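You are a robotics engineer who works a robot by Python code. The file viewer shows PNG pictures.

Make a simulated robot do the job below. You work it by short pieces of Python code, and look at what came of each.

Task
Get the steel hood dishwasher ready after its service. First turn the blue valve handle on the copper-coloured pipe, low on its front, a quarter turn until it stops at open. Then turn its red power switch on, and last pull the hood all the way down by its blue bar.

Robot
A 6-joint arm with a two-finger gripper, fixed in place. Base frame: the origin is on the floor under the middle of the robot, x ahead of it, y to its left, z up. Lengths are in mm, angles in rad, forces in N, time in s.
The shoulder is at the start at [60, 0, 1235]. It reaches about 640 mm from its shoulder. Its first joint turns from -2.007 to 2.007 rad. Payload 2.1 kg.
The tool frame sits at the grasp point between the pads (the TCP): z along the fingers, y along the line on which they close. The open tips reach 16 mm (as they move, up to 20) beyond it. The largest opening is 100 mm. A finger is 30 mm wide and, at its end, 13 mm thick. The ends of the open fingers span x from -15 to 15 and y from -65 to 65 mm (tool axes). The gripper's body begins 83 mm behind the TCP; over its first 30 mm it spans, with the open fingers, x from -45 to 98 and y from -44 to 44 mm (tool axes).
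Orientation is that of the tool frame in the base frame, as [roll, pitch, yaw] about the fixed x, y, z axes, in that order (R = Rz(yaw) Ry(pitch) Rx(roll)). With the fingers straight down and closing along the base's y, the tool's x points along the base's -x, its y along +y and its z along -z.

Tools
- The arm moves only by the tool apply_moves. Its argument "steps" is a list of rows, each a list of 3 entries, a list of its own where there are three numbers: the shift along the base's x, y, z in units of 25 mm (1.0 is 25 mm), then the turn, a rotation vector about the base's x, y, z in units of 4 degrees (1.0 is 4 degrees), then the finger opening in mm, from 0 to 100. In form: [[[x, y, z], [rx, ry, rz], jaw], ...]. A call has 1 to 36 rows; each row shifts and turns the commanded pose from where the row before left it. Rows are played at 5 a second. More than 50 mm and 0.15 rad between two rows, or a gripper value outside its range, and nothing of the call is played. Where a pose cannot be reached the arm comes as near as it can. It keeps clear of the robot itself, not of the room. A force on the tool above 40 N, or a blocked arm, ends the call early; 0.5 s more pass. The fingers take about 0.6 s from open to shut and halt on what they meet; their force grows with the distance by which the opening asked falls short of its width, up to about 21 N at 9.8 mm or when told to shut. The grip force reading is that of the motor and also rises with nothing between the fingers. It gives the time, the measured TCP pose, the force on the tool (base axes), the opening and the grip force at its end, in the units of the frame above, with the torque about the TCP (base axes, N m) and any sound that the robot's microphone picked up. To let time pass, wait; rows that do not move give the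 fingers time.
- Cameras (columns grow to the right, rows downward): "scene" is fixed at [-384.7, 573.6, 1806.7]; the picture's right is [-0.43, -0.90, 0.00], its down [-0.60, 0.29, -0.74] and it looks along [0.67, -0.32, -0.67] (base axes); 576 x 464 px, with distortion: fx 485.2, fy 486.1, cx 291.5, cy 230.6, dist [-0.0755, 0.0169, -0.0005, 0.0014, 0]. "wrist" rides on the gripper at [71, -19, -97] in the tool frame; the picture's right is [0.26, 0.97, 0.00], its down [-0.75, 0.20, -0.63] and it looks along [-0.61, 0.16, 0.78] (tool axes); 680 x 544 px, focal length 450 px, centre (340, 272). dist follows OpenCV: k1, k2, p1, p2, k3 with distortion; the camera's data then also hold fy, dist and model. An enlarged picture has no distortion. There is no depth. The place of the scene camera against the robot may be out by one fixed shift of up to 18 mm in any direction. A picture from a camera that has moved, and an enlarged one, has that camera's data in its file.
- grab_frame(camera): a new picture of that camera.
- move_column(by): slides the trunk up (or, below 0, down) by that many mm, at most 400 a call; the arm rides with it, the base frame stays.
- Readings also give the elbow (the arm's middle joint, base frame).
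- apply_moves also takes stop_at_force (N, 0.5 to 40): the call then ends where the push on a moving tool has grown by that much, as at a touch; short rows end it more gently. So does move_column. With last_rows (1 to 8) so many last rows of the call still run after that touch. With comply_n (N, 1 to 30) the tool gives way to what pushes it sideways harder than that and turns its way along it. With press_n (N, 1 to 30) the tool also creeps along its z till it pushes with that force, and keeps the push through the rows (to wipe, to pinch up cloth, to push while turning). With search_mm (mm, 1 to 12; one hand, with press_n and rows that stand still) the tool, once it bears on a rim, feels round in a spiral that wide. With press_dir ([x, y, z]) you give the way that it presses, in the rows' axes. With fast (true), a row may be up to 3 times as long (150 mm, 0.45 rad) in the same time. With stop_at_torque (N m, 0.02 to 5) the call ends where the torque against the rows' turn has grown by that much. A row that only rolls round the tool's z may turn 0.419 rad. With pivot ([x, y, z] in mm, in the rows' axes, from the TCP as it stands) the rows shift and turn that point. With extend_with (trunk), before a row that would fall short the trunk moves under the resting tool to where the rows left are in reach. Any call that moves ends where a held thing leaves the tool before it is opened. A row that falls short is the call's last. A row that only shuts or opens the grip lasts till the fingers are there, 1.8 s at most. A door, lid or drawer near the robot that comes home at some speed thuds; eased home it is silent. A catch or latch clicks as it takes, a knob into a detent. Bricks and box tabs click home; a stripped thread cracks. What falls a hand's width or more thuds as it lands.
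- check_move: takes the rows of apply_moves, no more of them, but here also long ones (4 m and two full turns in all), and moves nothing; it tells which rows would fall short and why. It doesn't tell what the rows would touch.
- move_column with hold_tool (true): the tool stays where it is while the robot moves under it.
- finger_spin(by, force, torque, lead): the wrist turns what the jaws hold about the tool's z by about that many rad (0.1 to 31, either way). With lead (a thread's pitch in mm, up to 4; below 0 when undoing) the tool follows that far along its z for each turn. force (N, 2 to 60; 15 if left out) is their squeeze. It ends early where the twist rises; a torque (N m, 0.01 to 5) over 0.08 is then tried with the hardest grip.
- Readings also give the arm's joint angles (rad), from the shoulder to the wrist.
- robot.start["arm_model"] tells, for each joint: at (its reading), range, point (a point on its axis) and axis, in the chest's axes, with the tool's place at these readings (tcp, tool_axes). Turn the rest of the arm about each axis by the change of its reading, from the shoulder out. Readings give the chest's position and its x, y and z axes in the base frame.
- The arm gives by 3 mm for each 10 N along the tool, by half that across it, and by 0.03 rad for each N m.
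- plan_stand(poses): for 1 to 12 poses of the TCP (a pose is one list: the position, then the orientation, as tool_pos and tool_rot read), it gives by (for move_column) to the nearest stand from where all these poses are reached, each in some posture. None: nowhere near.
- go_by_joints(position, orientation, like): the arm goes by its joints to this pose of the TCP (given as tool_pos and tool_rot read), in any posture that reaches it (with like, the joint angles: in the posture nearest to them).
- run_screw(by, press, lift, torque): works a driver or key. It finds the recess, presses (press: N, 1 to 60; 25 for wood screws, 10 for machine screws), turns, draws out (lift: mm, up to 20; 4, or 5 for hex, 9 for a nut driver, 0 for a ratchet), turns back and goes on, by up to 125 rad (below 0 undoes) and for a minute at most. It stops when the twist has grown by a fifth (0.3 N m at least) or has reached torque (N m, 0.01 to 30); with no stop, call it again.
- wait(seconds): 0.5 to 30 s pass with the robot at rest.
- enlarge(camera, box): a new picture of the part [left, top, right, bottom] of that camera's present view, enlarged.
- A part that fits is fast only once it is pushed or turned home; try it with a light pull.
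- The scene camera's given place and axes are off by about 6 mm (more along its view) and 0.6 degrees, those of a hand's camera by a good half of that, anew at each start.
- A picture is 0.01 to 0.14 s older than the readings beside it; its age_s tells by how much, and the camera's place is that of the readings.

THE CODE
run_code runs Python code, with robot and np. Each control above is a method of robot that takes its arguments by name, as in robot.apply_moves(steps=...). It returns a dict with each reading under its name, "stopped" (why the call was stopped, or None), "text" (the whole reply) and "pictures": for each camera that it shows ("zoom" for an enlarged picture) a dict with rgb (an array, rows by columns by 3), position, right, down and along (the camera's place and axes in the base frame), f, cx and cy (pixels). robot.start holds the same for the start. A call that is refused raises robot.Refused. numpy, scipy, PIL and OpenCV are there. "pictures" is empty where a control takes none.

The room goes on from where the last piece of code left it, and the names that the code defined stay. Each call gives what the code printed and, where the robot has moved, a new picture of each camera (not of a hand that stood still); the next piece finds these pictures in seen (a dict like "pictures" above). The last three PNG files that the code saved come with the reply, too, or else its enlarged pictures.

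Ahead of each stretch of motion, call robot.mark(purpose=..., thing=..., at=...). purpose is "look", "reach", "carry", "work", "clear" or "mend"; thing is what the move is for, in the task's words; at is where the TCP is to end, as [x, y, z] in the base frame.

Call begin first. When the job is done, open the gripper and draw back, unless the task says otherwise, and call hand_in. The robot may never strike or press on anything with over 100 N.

Request:
begin()

```text
The code runs in /workdir/runs/start0.
time_s: 0.0
tool_pos: [411.7, 53.8, 1240.7]
tool_rot: [3.141, -0.001, -3.141]
contact_force: [-0.1, -0.4, 0.5]
wrist_torque: [0.0, 0.01, -0.01]
opening: 99.9
gripper_force: 0.0
joint angles: [-0.154, 0.665, 0.0, 0.686, -0.002, 1.787, 0.154]
elbow: [219.2, 24.5, 1390.4]
trunk travel left (down, up): [-870.0, 120.0]
chest position: [6.8, -0.7, 1236.3]
chest axes: [[1.0, 0.0, -0.0056], [0.0, 1.0, 0.0001], [0.0056, -0.0001, 1.0]]
at 0 s; pictures: scene, wrist
```

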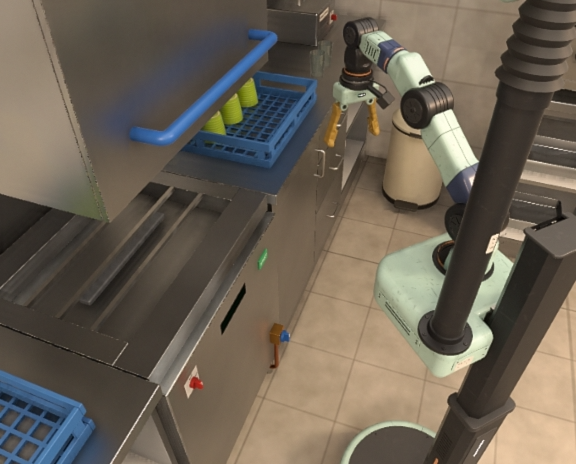

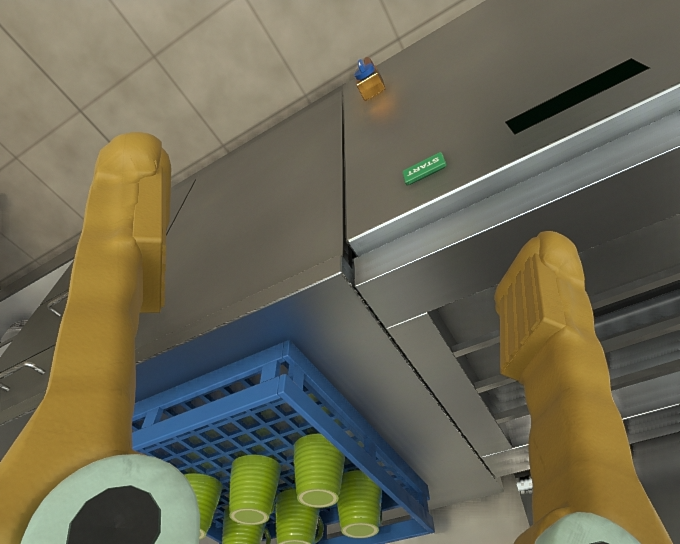

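```python
from PIL import Image
import pprint
s=robot.start
for k,v in s.items():
    if k not in('pictures',): print(k, ':', v)
for c,p in s['pictures'].items():
    print(c,{k:v for k,v in p.items() if k!='rgb'})
z1=robot.enlarge(camera='scene',box=[245,305,315,375])
z2=robot.enlarge(camera='scene',box=[165,352,225,412])
z3=robot.enlarge(camera='wrist',box=[330,40,410,120])
for z in (z1,z2,z3):
    print({k:v for k,v in z['pictures']['zoom'].items() if k!='rgb'}, z['pictures']['zoom']['rgb'].shape)
```

```text
stopped : None
text : time_s: 0.0
tool_pos: [411.7, 53.8, 1240.7]
tool_rot: [3.141, -0.001, -3.141]
contact_force: [-0.1, -0.4, 0.5]
wrist_torque: [0.0, 0.01, -0.01]
opening: 99.9
gripper_force: 0.0
joint angles: [-0.154, 0.665, 0.0, 0.686, -0.002, 1.787, 0.154]
elbow: [219.2, 24.5, 1390.4]
trunk travel left (down, up): [-870.0, 120.0]
chest position: [6.8, -0.7, 1236.3]
chest axes: [[1.0, 0.0, -0.0056], [0.0, 1.0, 0.0001], [0.0056, -0.0001, 1.0]]
time_s : 0.0
tool_pos : [411.7, 53.8, 1240.7]
tool_rot : [3.141, -0.001, -3.141]
contact_force : [-0.1, -0.4, 0.5]
wrist_torque : [0.0, 0.01, -0.01]
opening : 99.9
gripper_force : 0.0
joint angles : [-0.154, 0.665, 0.0, 0.686, -0.002, 1.787, 0.154]
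elbow : [219.2, 24.5, 1390.4]
trunk travel left (down, up) : [-870.0, 120.0]
chest position : [6.8, -0.7, 1236.3]
chest axes : [[1.0, 0.0, -0.0056], [0.0, 1.0, 0.0001], [0.0056, -0.0001, 1.0]]
arm_model : {'at': [-0.15394, 0.66427, 0.0, 0.68591, -0.00122, 1.78739, 0.15411], 'range': [[-1.95477, 1.95477], [-0.31416, 2.70526], [0.0, 0.0], [0.03491, 2.56563], [-2.86234, 2.86234], [-2.00713, 2.00713], [-3.00197, 3.00197]], 'point': [[53.7, 0.1, -100.4], [53.1, 0.1, -0.4], [92.7, 6.3, 51.4], [208.6, 24.4, 154.0], [264.1, 33.0, 197.7], [396.1, 53.6, 228.4], [396.8, 53.5, 158.4]], 'axis': [[0.0056, -0.0001, -1.0], [-0.1533, 0.9882, -0.0009], [0.0, 0.0, 0.0], [-0.1533, 0.9882, -0.0009], [0.963, 0.1496, 0.2242], [-0.1531, 0.9882, -0.0021], [0.0098, -0.0006, -1.0]], 'slides': [False, False, False, False, False, False, False], 'tcp': [398.3, 53.4, 8.4], 'tool_axes': [[-1.0, 0.0004, -0.0098], [0.0004, 1.0, -0.0006], [0.0098, -0.0006, -1.0]]}
scene {'position': array([-384.7,  573.6, 1806.7]), 'right': array([-0.4316, -0.9021,  0.    ]), 'down': array([-0.6033,  0.2887, -0.7435]), 'along': array([ 0.6706, -0.3209, -0.6688]), 'f': 485.2, 'cx': 291.5, 'cy': 230.6, 'fy': 486.1, 'dist': array([-0.0755,  0.0169, -0.0005,  0.0014,  0.    ]), 'model': 'radial', 'age_s': 0.017}
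wrist {'position': array([ 341.8,   33.9, 1338.2]), 'right': array([-0.2572,  0.9664, -0.0011]), 'down': array([0.7508, 0.2006, 0.6294]), 'along': array([ 0.6084,  0.161 , -0.7771]), 'f': 449.6, 'cx': 340.0, 'cy': 272.0, 'age_s': 0.039}
{'position': array([-384.7,  573.6, 1806.7]), 'right': array([-0.4316, -0.9021,  0.    ]), 'down': array([-0.6033,  0.2887, -0.7435]), 'along': array([ 0.6706, -0.3209, -0.6688]), 'f': 3156.0, 'cx': 363.7, 'cy': -484.1, 'age_s': 0.017} (461, 576, 3)
{'position': array([-384.7,  573.6, 1806.7]), 'right': array([-0.4316, -0.9021,  0.    ]), 'down': array([-0.6033,  0.2887, -0.7435]), 'along': array([ 0.6706, -0.3209, -0.6688]), 'f': 3601.4, 'cx': 1014.5, 'cy': -905.9, 'age_s': 0.017} (461, 576, 3)
{'position': array([ 341.8,   33.9, 1338.2]), 'right': array([-0.2572,  0.9664, -0.0011]), 'down': array([0.7508, 0.2006, 0.6294]), 'along': array([ 0.6084,  0.161 , -0.7771]), 'f': 3057.1, 'cx': 136.0, 'cy': 1577.6, 'age_s': 0.039} (544, 680, 3)
at 0 s; pictures: 002_zoom.png, 003_zoom.png, 004_zoom.png
```

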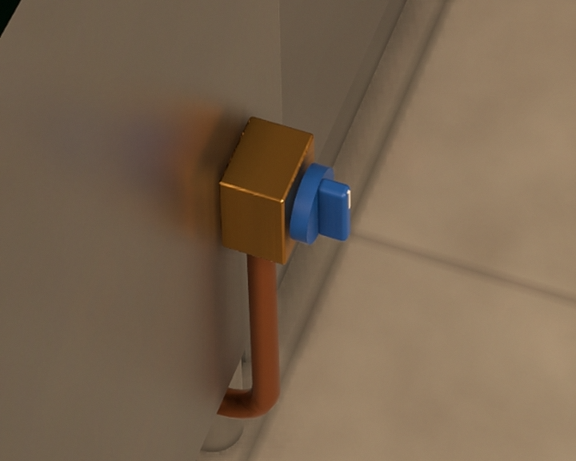

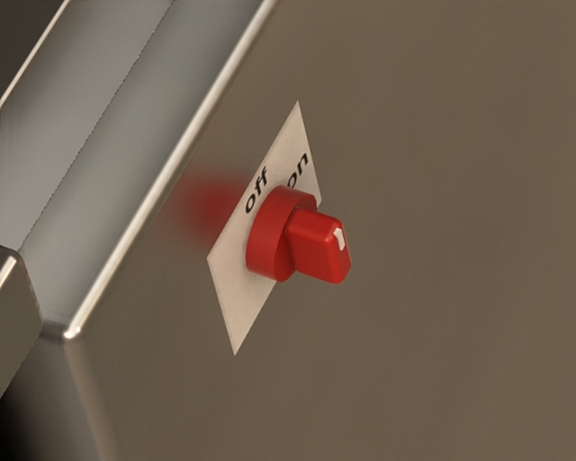

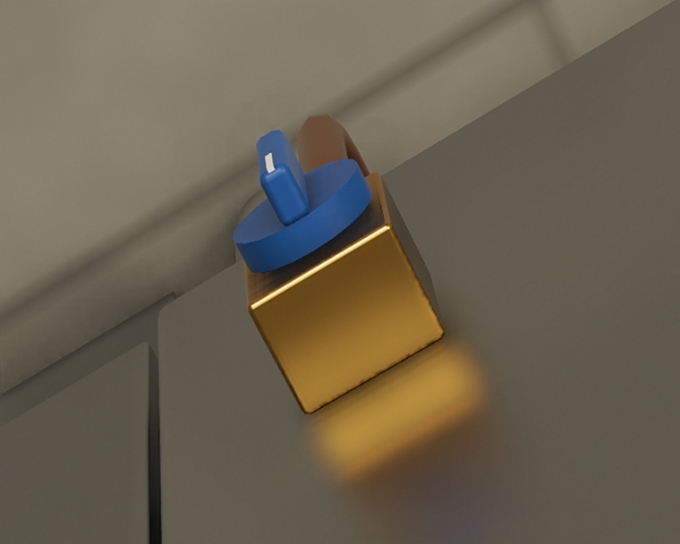

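```python
import cv2
from scipy.spatial.transform import Rotation as Rot
def ray(p,u,v):
    if 'dist' in p and p.get('dist') is not None:
        K=np.array([[p['f'],0,p['cx']],[0,p.get('fy',p['f']),p['cy']],[0,0,1]])
        x,y=cv2.undistortPoints(np.array([[[u,v]]],float),K,np.array(p['dist']))[0,0]
    else:
        x=(u-p['cx'])/p['f'];y=(v-p['cy'])/p['f']
    d=np.array(p['along'])+x*np.array(p['right'])+y*np.array(p['down'])
    return np.array(p['position'],float),d/np.linalg.norm(d)
def tri(*rays):
    A=np.zeros((3,3));b=np.zeros(3)
    for o,d in rays:
        M=np.eye(3)-np.outer(d,d);A+=M;b+=M@o
    X=np.linalg.solve(A,b)
    return X,[float(np.linalg.norm(np.cross(X-o,d)).round(1)) for o,d in rays]
def proj(p,X):
    v=np.array(X)-p['position']; z=v@p['along']
    x,y=v@p['right']/z,v@p['down']/z
    if p.get('dist') is not None:
        k1,k2,p1,p2,k3=p['dist'];r=x*x+y*y
        xx=x*(1+k1*r+k2*r*r)+2*p1*x*y+p2*(r+2*x*x); yy=y*(1+k1*r+k2*r*r)+p1*(r+2*y*y)+2*p2*x*y
        x,y=xx,yy
    return np.array([p['cx']+p['f']*x,p['cy']+p.get('fy',p['f'])*y])
def onplane(r,P,n):
    o,d=r; n=np.array(n,float); return o+d*((np.array(P)-o)@n)/(d@n)
np.set_printoptions(precision=3,suppress=True)
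Z1,Z2,Z3=[z['pictures']['zoom'] for z in (z1,z2,z3)]
S0,W0=s['pictures']['scene'],s['pictures']['wrist']
for n,a,b in [('mark top',(349,191),(271,171)),('mark bot',(349,208),(268,153)),('ff',(313,134),(251,307)),('nf',(283,201),(389,228)),('fb',(252,118),(307,413)),('nb',(221,183),(444,335))]:
    print(n,tri(ray(Z1,*a),ray(Z3,*b)))
z4=robot.enlarge(camera='scene',box=[205,195,325,345])['pictures']['zoom']
z5=robot.enlarge(camera='wrist',box=[330,30,680,310])['pictures']['zoom']
z6=robot.enlarge(camera='scene',box=[110,10,300,162])['pictures']['zoom']
```

```text
mark top (array([568.124, 132.027, 362.214]), [5.3, 5.3])
mark bot (array([567.61 , 131.744, 346.489]), [4.7, 4.7])
ff (array([604.657, 136.446, 372.403]), [4.9, 4.9])
nf (array([572.347, 169.955, 370.631]), [5.2, 5.2])
fb (array([630.767, 162.236, 370.992]), [5.1, 5.1])
nb (array([597.411, 195.811, 371.475]), [5.0, 5.0])
at 0 s; pictures: 005_zoom.png, 006_zoom.png, 007_zoom.png
```

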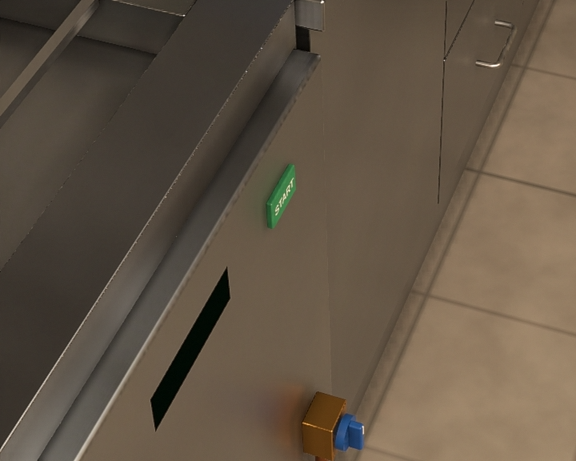

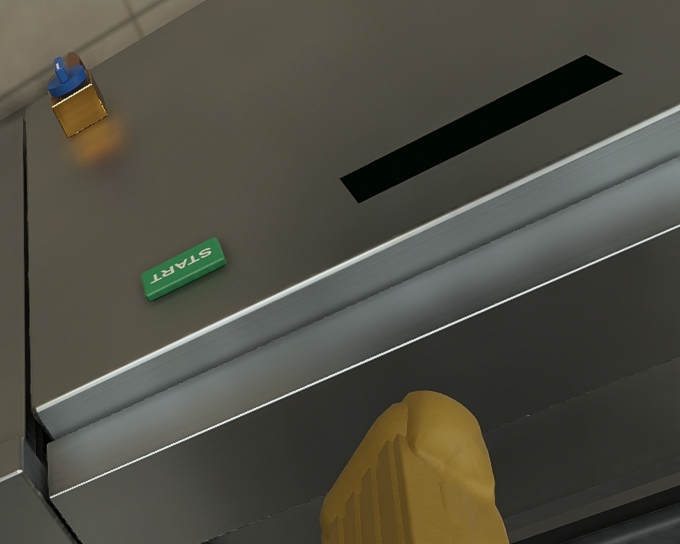

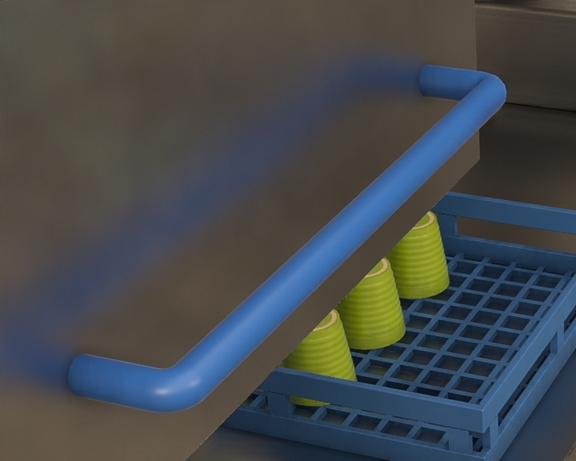

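```python
pts={}
for n,a,b in [('disp far top',(227.5,267),(359,203)),('disp far bot',(230.5,298),(339,179)),('disp near top',(150,400),(623,73)),('disp near bot',(155.5,431),(586,54)),('lip far',(319,55),(36,410)),('start far top',(295,166),(148,297)),('start near bot',(272,227),(216,237))]:
    pts[n],e=tri(ray(z4,*a),ray(z5,*b));print(n,pts[n],e)
d=pts['disp near top']-pts['disp far top'];print(np.degrees(np.arctan2(d[1],d[0])))
# direction from single views (horizontal lines)
def hdir(p,a,b,z):
    A=onplane(ray(p,*a),[0,0,z],[0,0,1]);B=onplane(ray(p,*b),[0,0,z],[0,0,1]);d=B-A
    return A,B,np.degrees(np.arctan2(d[1],d[0]))
print(hdir(z5,(36,410),(680,105),850))
print(hdir(z5,(52,497),(680,226),880))
print(hdir(z4,(319,55),(78,460),850))
print(hdir(z6,(492,93),(185,385),1400))
```

```text
disp far top [496.037 298.864 793.139] [2.8, 2.8]
disp far bot [496.82  298.752 749.229] [3.0, 3.0]
disp near top [386.123 411.727 790.489] [2.1, 2.1]
disp near bot [385.971 411.567 747.146] [2.4, 2.4]
lip far [662.786 129.807 858.215] [1.7, 1.7]
start far top [593.062 190.621 792.56 ] [4.1, 4.1]
start near bot [554.284 231.389 759.337] [2.1, 2.1]
134.2414193646533
(array([670.099, 132.397, 850.   ]), array([388.659, 412.82 , 850.   ]), np.float64(135.1036717260256))
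(array([717.777, 156.775, 880.   ]), array([439.762, 435.393, 880.   ]), np.float64(134.93798257099172))
(array([669.652, 125.651, 850.   ]), array([309.213, 488.492, 850.   ]), np.float64(134.80977975526562))
(array([ 633.037,  134.889, 1400.   ]), array([ 312.392,  460.173, 1400.   ]), np.float64(134.58857074955247))
at 0 s; pictures: none, as the robot has not moved
```

```python
n=np.array([1,1,0])/2**.5; u=np.array([-1,1,0])/2**.5; up=np.array([0,0,1.])
def M(X): X=np.array(X); return np.array([X@n,X@u,X[2]])
def B(a,b,c): return a*n+b*u+c*up
pl=[M(onplane(ray(Z2,*q),562*n,n)) for q in [(298,100),(322,203),(234,355),(207,258)]]
print(pl,np.mean(pl,0))
for dd in (520,525,530):
  print(dd,[M(onplane(ray(Z2,*q),dd*n,n)) for q in [(338,229),(342,249),(346,280)]])
am=s['arm_model']
def fk(q):
    R=np.eye(3);t=np.zeros(3);P=[]
    for i in range(7):
        a=np.array(am['axis'][i]);p=np.array(am['point'][i])
        P.append(R@p+t)
        if np.linalg.norm(a)<.5: continue
        Ri=Rot.from_rotvec(a/np.linalg.norm(a)*(q[i]-am['at'][i])).as_matrix()
        t=t+R@(p-Ri@p);R=R@Ri
    return R@np.array(am['tcp'])+t,R@np.array(am['tool_axes']).T,P
from scipy.optimize import least_squares
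CA=np.array(s['chest axes']).T; CP=np.array(s['chest position'])
def ik(X,R,dz,q0):
    Xc=CA.T@(np.array(X)-CP-[0,0,dz]);Rc=CA.T@R
    idx=[0,1,3,4,5,6]
    def f(x):
        q=np.zeros(7);q[idx]=x;p,r,_=fk(q)
        return np.r_[(p-Xc)/200,Rot.from_matrix(r@Rc.T).as_rotvec()]
    rg=np.array(am['range'])[idx]
    r=least_squares(f,np.clip(np.array(q0)[idx],rg[:,0]+1e-4,rg[:,1]-1e-4),bounds=(rg[:,0],rg[:,1]))
    q=np.zeros(7);q[idx]=r.x;return q,np.linalg.norm(r.fun)
def Rtool(roll_deg,pitch_deg=0):
    # z along n (pitched down by pitch), x down at roll 0; roll>0 is clockwise seen from the robot
    R=np.column_stack([-up,np.cross(n,-up),n])
    return Rot.from_rotvec(u*np.radians(pitch_deg)).as_matrix()@Rot.from_rotvec(n*np.radians(roll_deg)).as_matrix()@R
def Rof(r): return Rot.from_euler('xyz',r['tool_rot']).as_matrix()
def sim(X0,R0,X1,R1,dz0,dz1,q,N=8,pr=True):
    rv=Rot.from_matrix(R1@R0.T).as_rotvec()
    for t in np.linspace(0,1,N+1)[1:]:
        q,e=ik(X0+(X1-X0)*t,Rot.from_rotvec(rv*t).as_matrix()@R0,dz0+(dz1-dz0)*t,q)
        if pr: print('  ',round(t,2),q,round(e,3))
    return q
X0=np.array(s['tool_pos']);R0=Rof(s)
for roll in (0,179,-179):
    print('roll',roll)
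    q=sim(X0,R0,B(420,-308,1140),Rtool(roll),0,0,s['joint angles'])
    q=sim(B(420,-308,342),Rtool(roll),B(497,-308,342),Rtool(roll),-798,-798,q,2)
    q=sim(B(497,-308,342),Rtool(roll),B(497,-308,342),Rtool(roll-90),-798,-798,q,2)
```

```text
[array([562.   , 150.385, 799.359]), array([562.   , 150.692, 738.685]), array([562.   , 209.774, 741.733]), array([562.   , 209.518, 799.872])] [562.    180.092 769.912]
520 [array([520.   , 197.928, 821.774]), array([520.   , 198.257, 810.855]), array([520.   , 199.79 , 795.319])]
525 [array([525.   , 191.722, 809.03 ]), array([525.   , 192.055, 797.97 ]), array([525.   , 193.608, 782.233])]
530 [array([530.   , 185.515, 796.286]), array([530.   , 185.852, 785.084]), array([530.   , 187.425, 769.147])]
roll 0
   0.12 [-0.12   0.468  0.     1.118  0.063  1.365  0.035] 0.0
   0.25 [-0.072  0.328  0.     1.462  0.183  0.988 -0.157] 0.0
   0.38 [-0.011  0.263  0.     1.724  0.455  0.666 -0.518] 0.0
   0.5 [ 0.06   0.278  0.     1.917  1.074  0.49  -1.247] 0.0
   0.62 [ 0.129  0.382  0.     2.027  1.747  0.606 -2.055] 0.0
   0.75 [ 0.189  0.565  0.     2.035  2.023  0.882 -2.488] 0.0
   0.88 [ 0.229  0.801  0.     1.926  2.087  1.156 -2.707] 0.0
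   1.0 [ 0.248  1.063  0.     1.695  2.076  1.378 -2.808] 0.0
   0.5 [ 0.148  1.118  0.     1.539  2.151  1.289 -2.741] 0.0
   1.0 [ 0.06   1.195  0.     1.336  2.199  1.181 -2.659] 0.0
   0.5 [ 0.11   1.399  0.     0.81   1.892  1.121 -3.002] 0.184
   1.0 [ 0.097  1.653  0.     0.035  1.418  1.021 -3.002] 0.341
roll 179
   0.12 [-0.019  0.931  0.     0.284  0.251  1.959  0.332] 0.026
   0.25 [0.099 1.012 0.    0.284 0.491 1.912 0.503] 0.031
   0.38 [0.194 1.11  0.    0.284 0.712 1.854 0.661] 0.007
   0.5 [0.269 0.988 0.    0.763 0.897 1.603 0.603] 0.0
   0.62 [0.319 0.964 0.    1.065 1.128 1.45  0.549] 0.0
   0.75 [0.339 0.973 0.    1.318 1.401 1.355 0.467] 0.0
   0.88 [0.319 1.008 0.    1.531 1.72  1.33  0.375] 0.0
   1.0 [0.248 1.063 0.    1.695 2.075 1.378 0.317] 0.0
   0.5 [0.148 1.118 0.    1.539 2.151 1.289 0.383] 0.0
   1.0 [0.06  1.195 0.    1.336 2.199 1.181 0.465] 0.0
   0.5 [ 0.06   1.195  0.     1.336  2.199  1.181 -0.32 ] 0.0
   1.0 [ 0.06   1.195  0.     1.336  2.199  1.181 -1.106] 0.0
roll -179
   0.12 [-0.019  0.932  0.     0.284  0.252  1.96   0.335] 0.029
   0.25 [0.1   1.013 0.    0.284 0.493 1.915 0.51 ] 0.036
   0.38 [0.195 1.112 0.    0.284 0.715 1.857 0.672] 0.012
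   0.5 [0.269 1.009 0.    0.726 0.899 1.623 0.632] 0.0
   0.62 [0.32  0.976 0.    1.044 1.128 1.463 0.579] 0.0
   0.75 [0.34  0.981 0.    1.306 1.4   1.363 0.499] 0.0
   0.88 [0.319 1.012 0.    1.525 1.718 1.334 0.408] 0.0
   1.0 [0.248 1.063 0.    1.695 2.075 1.378 0.351] 0.0
   0.5 [0.148 1.118 0.    1.539 2.151 1.289 0.418] 0.0
   1.0 [0.06  1.195 0.    1.336 2.199 1.181 0.5  ] 0.0
   0.5 [ 0.06   1.195  0.     1.336  2.199  1.181 -0.285] 0.0
   1.0 [ 0.06   1.195  0.     1.336  2.199  1.181 -1.071] 0.0
at 0 s; pictures: none, as the robot has not moved
```

```python
qpre,e=ik(B(420,-308,1132),Rtool(0),0,[0.248,1.063,0,1.695,-1.065,-1.378,0.333]);print(qpre,e)
q0=np.array(s['joint angles'])
for t in np.linspace(0,1,9):
    p,R,P=fk(q0+(qpre-q0)*t);print(M(CA@p+CP),M(CA@P[5]+CP))
q=sim(B(420,-308,342),Rtool(0),B(497,-308,342),Rtool(0),-790,-790,qpre,2)
sim(B(497,-308,342),Rtool(0),B(497,-308,342),Rtool(-90),-790,-790,q,2)
q=sim(B(440,-308,742),Rtool(-90),B(450,180,770),Rtool(-30),-390,-390,q,8)
def eul(R): return Rot.from_matrix(R).as_euler('xyz')
import warnings; warnings.simplefilter('ignore')
print(eul(Rtool(0)), Rot.from_euler('xyz',eul(Rtool(0))).as_matrix()-Rtool(0))
print(robot.plan_stand(poses=[list(B(497,-308,342))+list(eul(Rtool(0))),list(B(497,-308,342))+list(eul(Rtool(-90)))])['text'])
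for px in [(377,268),(432,240),(512,268),(440,368),(490,335)]:
    print(px,onplane(ray(S0,*px),[0,0,1130],up))
```

```text
[ 0.248  1.095  0.     1.676 -1.064 -1.384  0.322] 1.5667737957763307e-09
[ 323.722 -249.382 1242.203] [ 323.339 -248.493 1462.216]
[ 345.904 -326.851 1206.116] [ 326.59  -273.674 1418.731]
[ 360.949 -394.856 1181.218] [ 322.945 -295.144 1373.622]
[ 376.809 -443.43  1163.615] [ 312.936 -311.94  1328.045]
[ 396.81  -465.822 1148.262] [ 297.333 -323.299 1283.162]
[ 418.282 -458.948 1132.825] [ 277.099 -328.696 1240.101]
[ 434.241 -424.388 1120.143] [ 253.338 -327.872 1199.925]
[ 436.751 -369.602 1117.412] [ 227.236 -320.852 1163.594]
[ 420.011 -308.011 1131.997] [ 199.998 -307.945 1131.943]
   0.5 [ 0.148  1.149  0.     1.519 -0.988 -1.296  0.39 ] 0.0
   1.0 [ 0.06   1.226  0.     1.315 -0.94  -1.186  0.474] 0.0
   0.5 [ 0.06   1.226  0.     1.315 -0.94  -1.186 -0.311] 0.0
   1.0 [ 0.06   1.226  0.     1.315 -0.94  -1.186 -1.097] 0.0
   0.12 [ 0.065  1.009  0.     1.924 -0.861 -1.434 -1.283] 0.0
   0.25 [-0.115  0.943  0.     2.168 -0.671 -1.547 -1.29 ] 0.0
   0.38 [-0.361  0.91   0.     2.336 -0.427 -1.666 -1.221] 0.0
   0.5 [-0.67   0.89   0.     2.42  -0.117 -1.738 -1.067] 0.0
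   0.62 [-0.998  0.872  0.     2.407  0.214 -1.705 -0.887] 0.0
   0.75 [-1.283  0.862  0.     2.3    0.498 -1.588 -0.776] 0.0
   0.88 [-1.499  0.882  0.     2.111  0.719 -1.459 -0.752] 0.0
   1.0 [-1.655  0.945  0.     1.848  0.9   -1.349 -0.794] 0.0
[-0.785  1.571  0.   ] [[ 0.  0.  0.]
 [ 0.  0.  0.]
 [ 0. -0.  0.]]
by: -800.0
(377, 268) [ 125.839  146.862 1130.   ]
(432, 240) [ 143.382    1.337 1130.   ]
(512, 268) [  10.512  -91.096 1130.   ]
(440, 368) [-105.114  176.347 1130.   ]
(490, 335) [ -91.603   58.717 1130.   ]
at 0 s; pictures: scene, wrist
```

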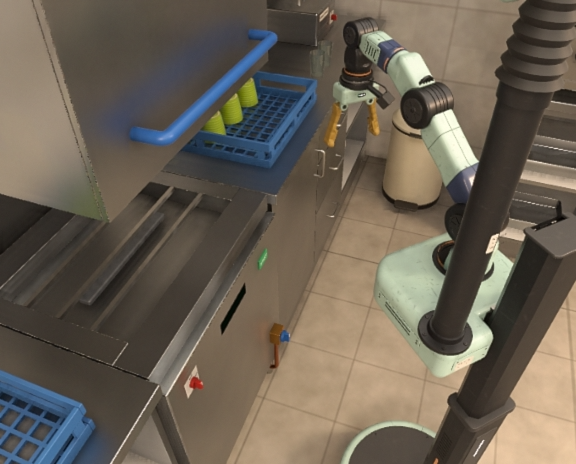

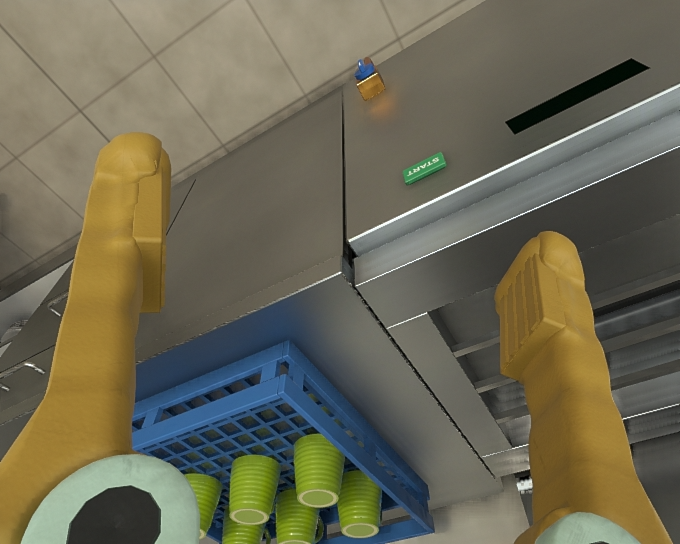

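```python
robot.mark(purpose='reach',thing='blue valve handle',at=list(map(float,B(497,-308,342).round(0))))
r=robot.go_by_joints(position=list(map(float,B(420,-308,1132))),orientation=list(map(float,eul(Rtool(0)))),like=list(map(float,qpre)))
print(r['text']);print(M(r['tool_pos']),Rof(r))
```

```text
time_s: 4.9
tool_pos: [515.4, 78.7, 1132.1]
tool_rot: [2.722, 1.57, -2.779]
contact_force: [-0.4, 0.2, 0.5]
wrist_torque: [0.0, 0.02, -0.03]
opening: 99.9
gripper_force: 0.1
joint angles: [0.253, 1.073, 0.0, 1.726, -1.061, -1.403, 0.293]
elbow: [259.7, -52.8, 1313.4]
trunk travel left (down, up): [-870.0, 120.0]
chest position: [6.7, -0.8, 1236.3]
chest axes: [[1.0, 0.0, -0.0056], [0.0, 1.0, 0.0002], [0.0056, -0.0002, 1.0]]
[ 420.092 -308.794 1132.1  ] [[-0.001 -0.705  0.709]
 [-0.     0.709  0.705]
 [-1.     0.    -0.001]]
at 5 s; pictures: scene, wrist
```

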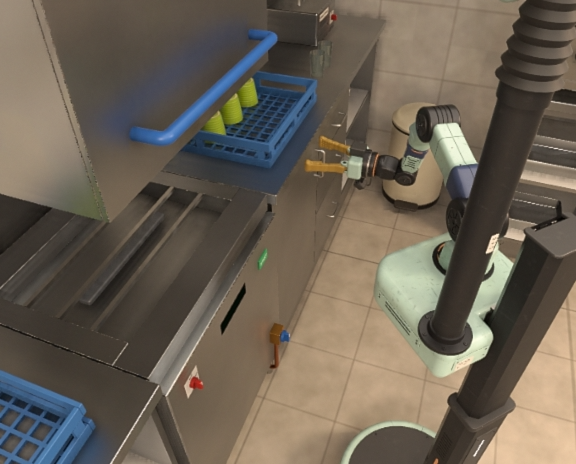

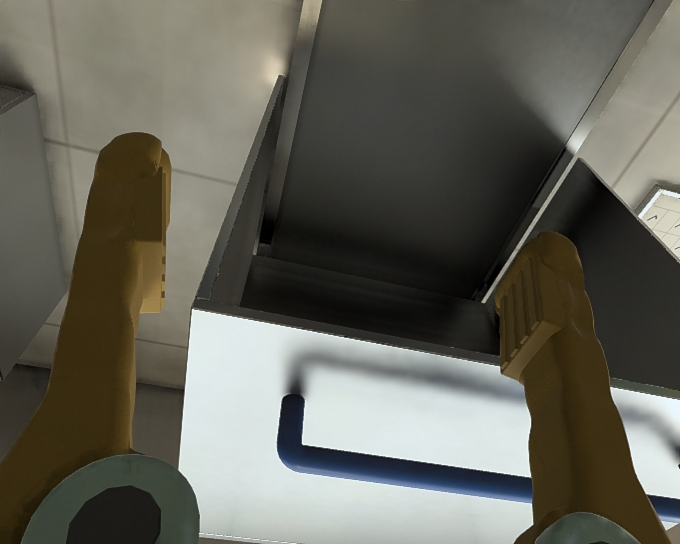

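```python
W1=seen['wrist'];S1=seen['scene']
for nm,a,b in [('bar root far',(426,80),(293,401)),('bar corner far',(494,89),(290,458)),('hood corner far',(480,159),(192,308))]:
    X,e=tri(ray(z6,*a),ray(W1,*b));print(nm,M(X),e)
# bar line as the meeting of two planes
o1,a1=ray(z6,470,118);_,a2=ray(z6,210,362);o2,b1=ray(W1,320,461);_,b2=ray(W1,520,489)
n1=np.cross(a1,a2);n2=np.cross(b1,b2);d=np.cross(n1,n2);print(M(d/np.linalg.norm(d)))
print(M(np.linalg.solve(np.array([n1,n2,u]),[n1@o1,n2@o2,-61])))
r=robot.move_column(by=-400);print(r['stopped'],M(r['tool_pos']))
W2=robot.grab_frame(camera='wrist')['pictures']['wrist']
if not r['stopped']:
    r=robot.move_column(by=-390);print(r['text'],M(r['tool_pos']))
Image.fromarray(W2['rgb']).save('w2.png')
```

```text
bar root far [ 571.687 -281.145 1426.428] [6.4, 6.4]
bar corner far [ 517.075 -277.896 1428.655] [5.6, 5.6]
hood corner far [ 572.094 -380.732 1328.711] [6.5, 6.5]
[-0.005 -1.    -0.009]
[ 520.411  -61.    1422.545]
None [ 418.537 -307.662  733.5  ]
time_s: 15.8
tool_pos: [514.1, 78.7, 342.6]
tool_rot: [-0.736, 1.57, 0.046]
contact_force: [0.3, 0.4, -0.3]
wrist_torque: [-0.01, -0.01, 0.05]
opening: 99.9
gripper_force: 0.0
joint angles: [0.251, 1.082, 0.0, 1.703, -1.061, -1.396, 0.304]
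elbow: [260.8, -52.5, 525.3]
trunk travel left (down, up): [-80.0, 910.0]
chest position: [2.7, 0.1, 446.1]
chest axes: [[1.0, 0.0, -0.0056], [0.0, 1.0, 0.0002], [0.0056, -0.0002, 1.0]] [ 419.173 -307.874  342.6  ]
at 16 s; pictures: scene, wrist, w2.png
```

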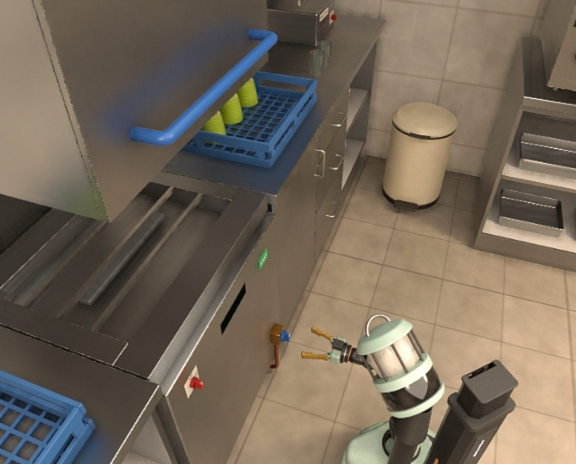

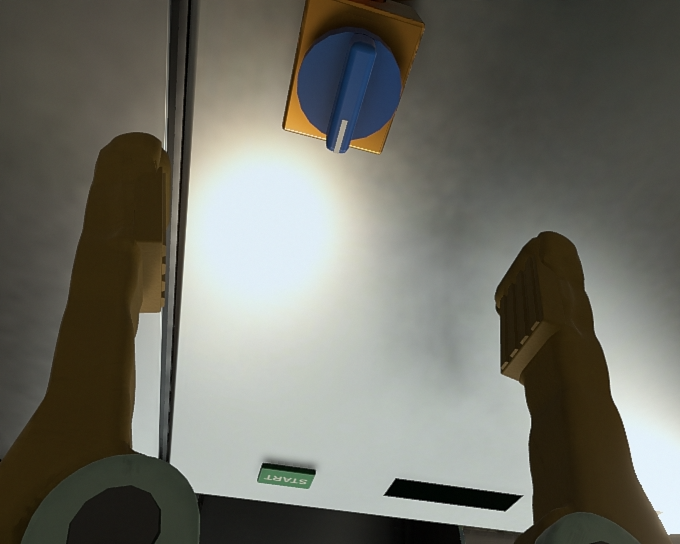

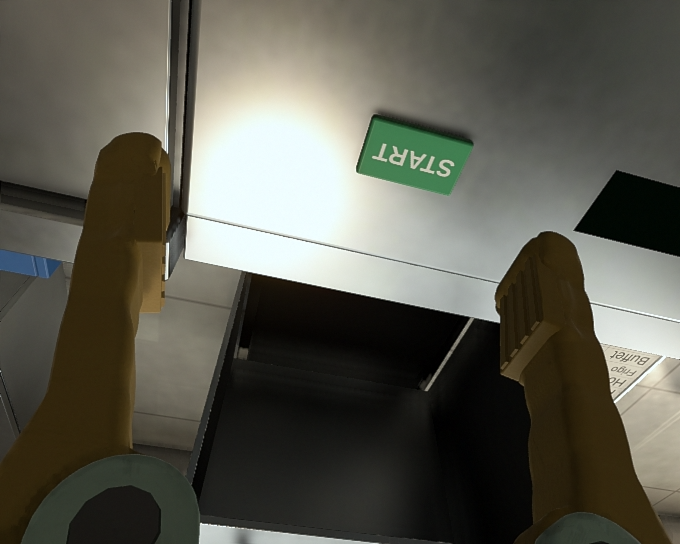

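```python
W3=seen['wrist'];S3=seen['scene']
z7=robot.enlarge(camera='wrist',box=[250,0,460,168])['pictures']['zoom']
z8=robot.enlarge(camera='scene',box=[255,300,365,388])['pictures']['zoom']
print(M(W3['position']))
```

```text
[ 321.663 -326.754  271.   ]
at 16 s; pictures: 016_zoom.png, 017_zoom.png
```

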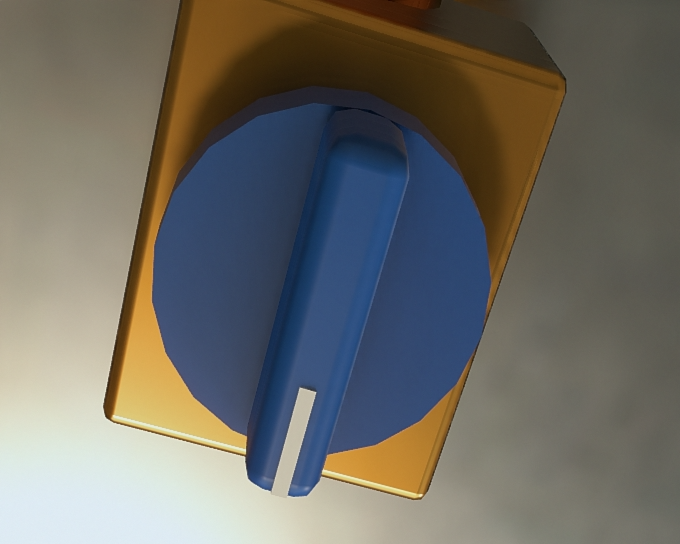

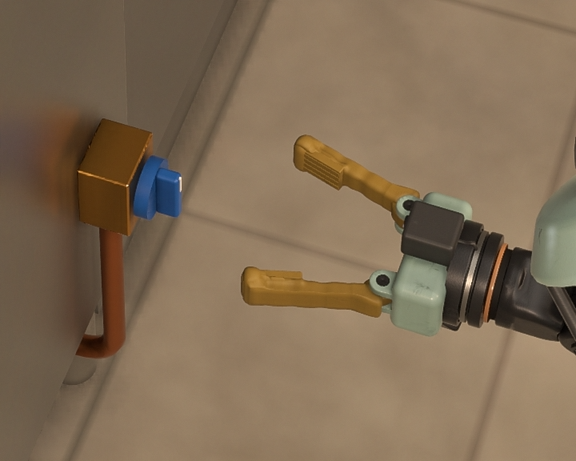

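```python
for nm,a,b,c in [('mark top',(349,191),(271,171),(279,496)),('mark bot',(349,208),(268,153),(308,389)),('ff',(313,134),(251,307),(108,418)),('nf',(283,201),(389,228),(424,497))]:
    X,e=tri(ray(Z3,*b),ray(z7,*c));X2,e2=tri(ray(Z1,*a),ray(z7,*c));print(nm,M(X),e,M(X2),e2)
for dd in (493,497,500):
    print(dd,[M(onplane(ray(z7,*c),dd*n,n)) for c in [(368,143),(279,496),(328,160),(408,178),(246,465),(322,478)]])
disc=[(153,290),(166,357),(219,420),(372,446),(437,406),(490,280),(460,175),(420,130),(320,103),(250,116),(197,157),(156,240)]
for dd in (512,515,518):
    P=np.array([M(onplane(ray(z7,*c),dd*n,n))[1:] for c in disc])
    f=least_squares(lambda x:np.linalg.norm(P-x[:2],axis=1)-x[2],[-308,342,20]);print(dd,f.x,f.fun.std())
for nm,b in [('tab root top',(297,220)),('disc front top',(305,232)),('disc back top',(315,249))]:
    print(nm,M(onplane(ray(Z3,*b),[0,0,364],up)))
Rn=Rof(r);T=np.array(r['tool_pos'])
for yy in(-57,57): print(proj(z8,T+Rn@[0,yy,16]), proj(W3,T+Rn@[0,yy,16]))
# front plane from hand camera views only
for nm,a,b,c in [('disp far top',(359,203),(574,231),(384,494)),('disp far bot',(339,179),(617,170),(396,478))]:
    X,e=tri(ray(z5,*a),ray(W2,*b),ray(W3,*c));print(nm,M(X),e)
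for nm,a,c in [('disp near top',(623,73),(505,512)),('disp near bot',(586,54),(523,495))]:
    X,e=tri(ray(z5,*a),ray(W3,*c));print(nm,M(X),e)
```

```text
mark top [ 503.228 -308.583  350.478] [0.9, 0.9] [ 493.127 -312.071  348.432] [4.1, 4.1]
mark bot [ 501.909 -308.575  335.213] [0.7, 0.7] [ 492.682 -311.778  333.915] [3.5, 3.5]
ff [ 532.967 -332.551  358.178] [0.4, 0.4] [ 523.577 -335.652  357.001] [4.5, 4.5]
nf [ 533.482 -284.199  358.037] [1.4, 1.4] [ 523.02  -288.398  356.016] [4.1, 4.1]
493 [array([ 493.   , -309.692,  304.582]), array([ 493.   , -308.726,  345.929]), array([ 493.   , -313.38 ,  307.309]), array([ 493.   , -304.476,  306.78 ]), array([ 493.   , -313.672,  343.074]), array([ 493.   , -304.187,  342.262])]
497 [array([ 497.   , -309.294,  305.366]), array([ 497.   , -308.305,  347.679]), array([ 497.   , -313.068,  308.157]), array([ 497.   , -303.956,  307.616]), array([ 497.   , -313.366,  344.757]), array([ 497.   , -303.66 ,  343.926])]
500 [array([ 500.   , -308.995,  305.954]), array([ 500.   , -307.989,  348.99 ]), array([ 500.   , -312.834,  308.792]), array([ 500.   , -303.566,  308.242]), array([ 500.   , -313.137,  346.019]), array([ 500.   , -303.265,  345.174])]
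512 [-308.605  326.187   21.535] 0.1674826577237964
515 [-308.318  327.057   21.875] 0.1701224368659043
518 [-308.032  327.927   22.214] 0.17276221600799554
tab root top [ 516.162 -308.092  364.   ]
disc front top [ 520.402 -307.623  364.   ]
disc back top [ 526.239 -307.304  364.   ]
[279.815 152.44 ] [142.482 181.195]
[227.637 282.   ] [511.571 264.124]
disp far top [ 570.912 -136.414  780.631] [1.8, 2.0, 0.2]
disp far bot [ 570.219 -137.098  736.202] [2.5, 2.3, 1.2]
disp near top [569.897  22.062 783.124] [1.0, 1.0]
disp near bot [570.7    22.267 738.159] [0.6, 0.6]
at 16 s; pictures: none, as the robot has not moved
```

```python
def rows(X0,R0,X1,R1,j0,j1=None,N=None,vmax=40,wmax=0.13,ease=False):
    if j1 is None: j1=j0
    dX=np.array(X1)-np.array(X0);rv=Rot.from_matrix(R1@R0.T).as_rotvec()
    if N is None: N=int(max(1,np.ceil(np.linalg.norm(dX)/vmax),np.ceil(np.linalg.norm(rv)/wmax)))
    t=np.linspace(0,1,N+1)
    if ease: t=0.5*t+0.5*(1-np.cos(np.pi*t))/2
    return [[list(map(float,dX*w/25)),list(map(float,np.degrees(rv)*w/4)),float(j0+(j1-j0)*tt)] for w,tt in zip(np.diff(t),t[1:])]
def rollof(r):
    R=Rof(r); return np.degrees(M(Rot.from_matrix(R@Rtool(0).T).as_rotvec()))
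def show(r):
    print('stopped:',r['stopped'],'| pos',M(r['tool_pos']).round(1),'rot',rollof(r).round(1),'F',M(r['contact_force']).round(1),'T',M(r['wrist_torque']).round(2),'open',r['opening'],r['gripper_force'],'q',r['joint angles'])
    for l in r['text'].split('\n'):
        if not l.startswith(('time_s','tool_','contact_f','wrist_t','opening','gripper_f','joint a','elbow','trunk tr','chest')): print('   >>',l)
def L(X): return [float(round(x)) for x in X]
G=B(498.5,-307.7,329)
robot.mark(purpose='reach',thing='blue valve handle',at=L(G))
st=rows(r['tool_pos'],Rof(r),B(486,-307.7,329),Rtool(0),34,34,N=4)
r=robot.apply_moves(steps=st);show(r)
W4=r['pictures'].get('wrist')
r=robot.apply_moves(steps=rows(r['tool_pos'],Rtool(0),G,Rtool(0),34,N=2),stop_at_force=6);show(r)
z9=robot.enlarge(camera='wrist',box=[210,100,470,308])['pictures']['zoom']
z10=robot.enlarge(camera='scene',box=[255,305,335,369])['pictures']['zoom']
```

```text
stopped: None | pos [ 487.5 -308.3  328. ] rot [ 0.2 -0.2  0.3] F [1.  0.3 0.4] T [-0.01  0.01 -0.02] open 34.3 0.0 q [0.086, 1.255, 0.0, 1.337, -0.948, -1.236, 0.436]
   >> joints allow a turn about the tool's z of: [2.443, -3.316]
stopped: None | pos [ 497.1 -308.7  329.4] rot [ 0.1 -0.2 -0. ] F [ 0.3 -0.  -0.2] T [0.01 0.04 0.  ] open 34.3 0.0 q [0.061, 1.271, 0.0, 1.285, -0.935, -1.204, 0.459]
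   >> joints allow a turn about the tool's z of: [2.443, -3.491]
at 19 s; pictures: scene, wrist, 020_zoom.png, 021_zoom.png
```

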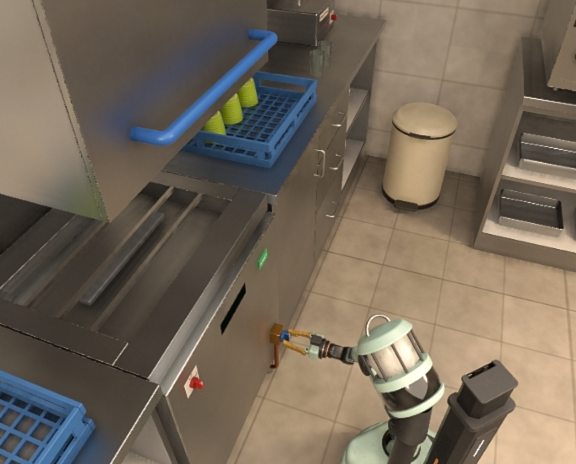

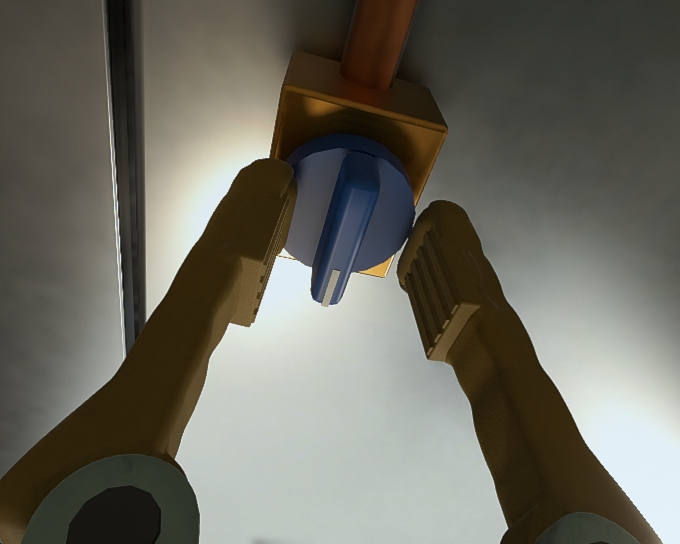

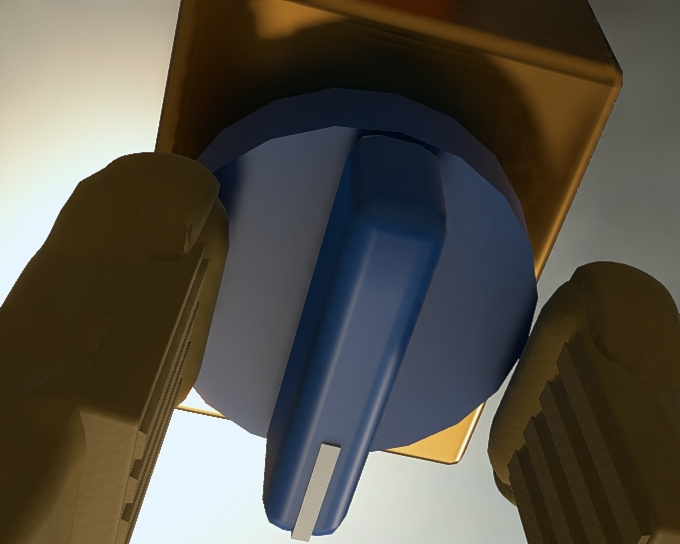

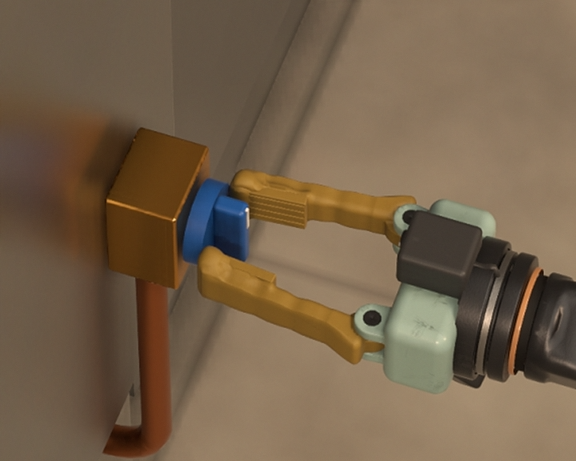

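```python
for nm,b,c,d in [('mark top',(271,171),(279,496),(300,540)),('mark bot',(268,153),(308,389),(332,445)),('nf',(389,228),(424,497),(457,463))]:
    X,e=tri(ray(z9,*d),ray(z7,*c));X2,e2=tri(ray(Z3,*b),ray(z7,*c),ray(z9,*d));print(nm,M(X),e,M(X2),e2)
disc=[(235,160),(283,135),(336,126),(480,180),(515,225),(536,290),(528,340),(497,390),(455,425),(410,445),(240,430),(205,400)]
for dd in (518,521,524):
    P=np.array([M(onplane(ray(z9,*c),dd*n,n))[1:] for c in disc])
    f=least_squares(lambda x:np.linalg.norm(P-x[:2],axis=1)-x[2],[-308,342,20]);print(dd,f.x,f.fun.std())
```

```text
mark top [ 498.671 -308.495  348.476] [0.4, 0.4] [ 502.746 -308.429  351.12 ] [1.1, 1.1, 0.9]
mark bot [ 498.454 -308.56   333.994] [0.3, 0.3] [ 501.573 -308.481  335.702] [0.8, 0.9, 0.7]
nf [ 528.442 -284.475  356.112] [0.6, 0.6] [ 533.006 -284.037  358.717] [1.5, 1.4, 0.9]
518 [-308.654  329.311   22.009] 0.22901031091724175
521 [-308.147  331.146   22.579] 0.2349361032192071
524 [-307.64   332.98    23.148] 0.24086189552116014
at 19 s; pictures: none, as the robot has not moved
```

```python
r=robot.apply_moves(steps=[[[0,0,0],[0,0,0],0]]);show(r)
robot.mark(purpose='work',thing='blue valve handle',at=L(r['tool_pos']))
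def turn(degs,j=0): return [[[0,0,0],list(map(float,n*d/4)),j] for d in degs]
r=robot.apply_moves(steps=turn([-1.5,-1.5,-2,-2,-3,-4]+[-6]*11+[-4,-2,-2,-1,-1]),stop_at_torque=0.35);show(r)
z11=robot.enlarge(camera='scene',box=[255,305,335,369])['pictures']['zoom']
```

```text
stopped: None | pos [ 497.6 -309.8  328.1] rot [ 0.3 -0.2 -0.1] F [ 1.6 -5.2  0.5] T [-0.01  0.02 -0.03] open 10.2 20.8 q [0.061, 1.276, 0.0, 1.276, -0.934, -1.199, 0.464]
   >> mean force: [1.58, -1.42, 0.31]
   >> joints allow a turn about the tool's z of: [2.443, -3.491]
stopped: stopped in row 3: the torque grew by the amount asked; the commanded pose is now the measured one | pos [ 497.6 -309.8  328. ] rot [-1.3  0.1 -0.2] F [ 0.2 -2.9  0.6] T [ 0.21 -0.03 -0.05] open 10.7 20.7 q [0.061, 1.271, 0.0, 1.281, -0.932, -1.194, 0.435]
   >> joints allow a turn about the tool's z of: [2.443, -3.316]
   >> stopped in row 3: the torque grew by the amount asked; the commanded pose is now the measured one
at 21 s; pictures: scene, wrist, 025_zoom.png
```

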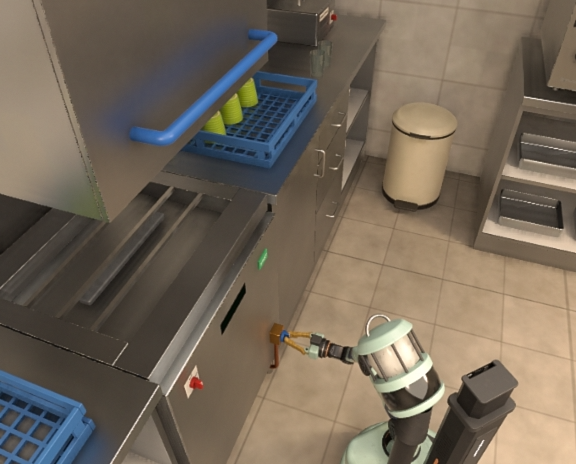

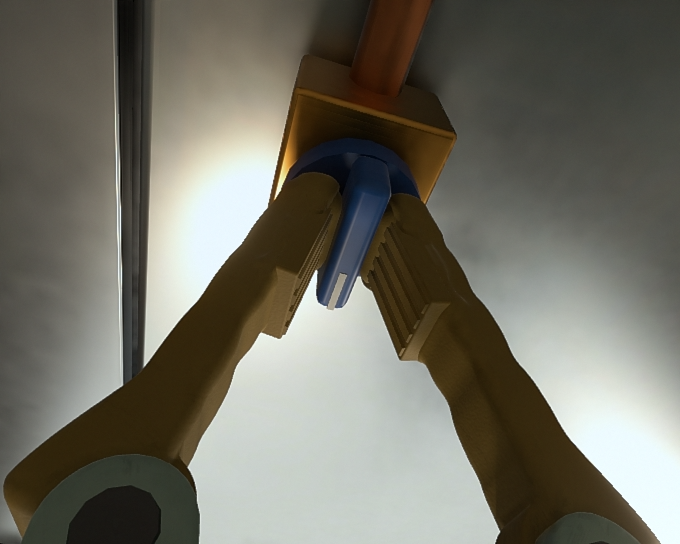

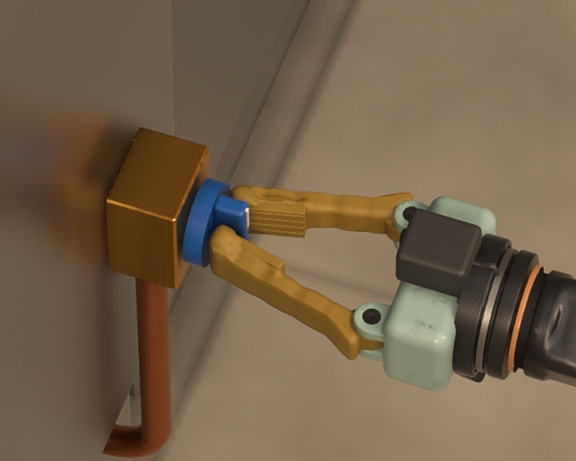

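```python
r=robot.apply_moves(steps=turn([2,2,2,3,4]+[6]*11+[4,3,2,2,1.5,1.5,1]),stop_at_torque=0.55);show(r)
z11=robot.enlarge(camera='scene',box=[255,305,335,369])['pictures']['zoom']
```

```text
stopped: None | pos [ 497.6 -309.2  328.5] rot [91.5  0.1 -0.2] F [ 2.4 -1.8  0.7] T [-0.45  0.02 -0.01] open 10.7 20.9 q [0.061, 1.267, 0.0, 1.285, -0.935, -1.192, 2.059]
   >> joints allow a turn about the tool's z of: [0.873, -5.061]
   >> heard: click
at 26 s; pictures: scene, wrist, 028_zoom.png
```

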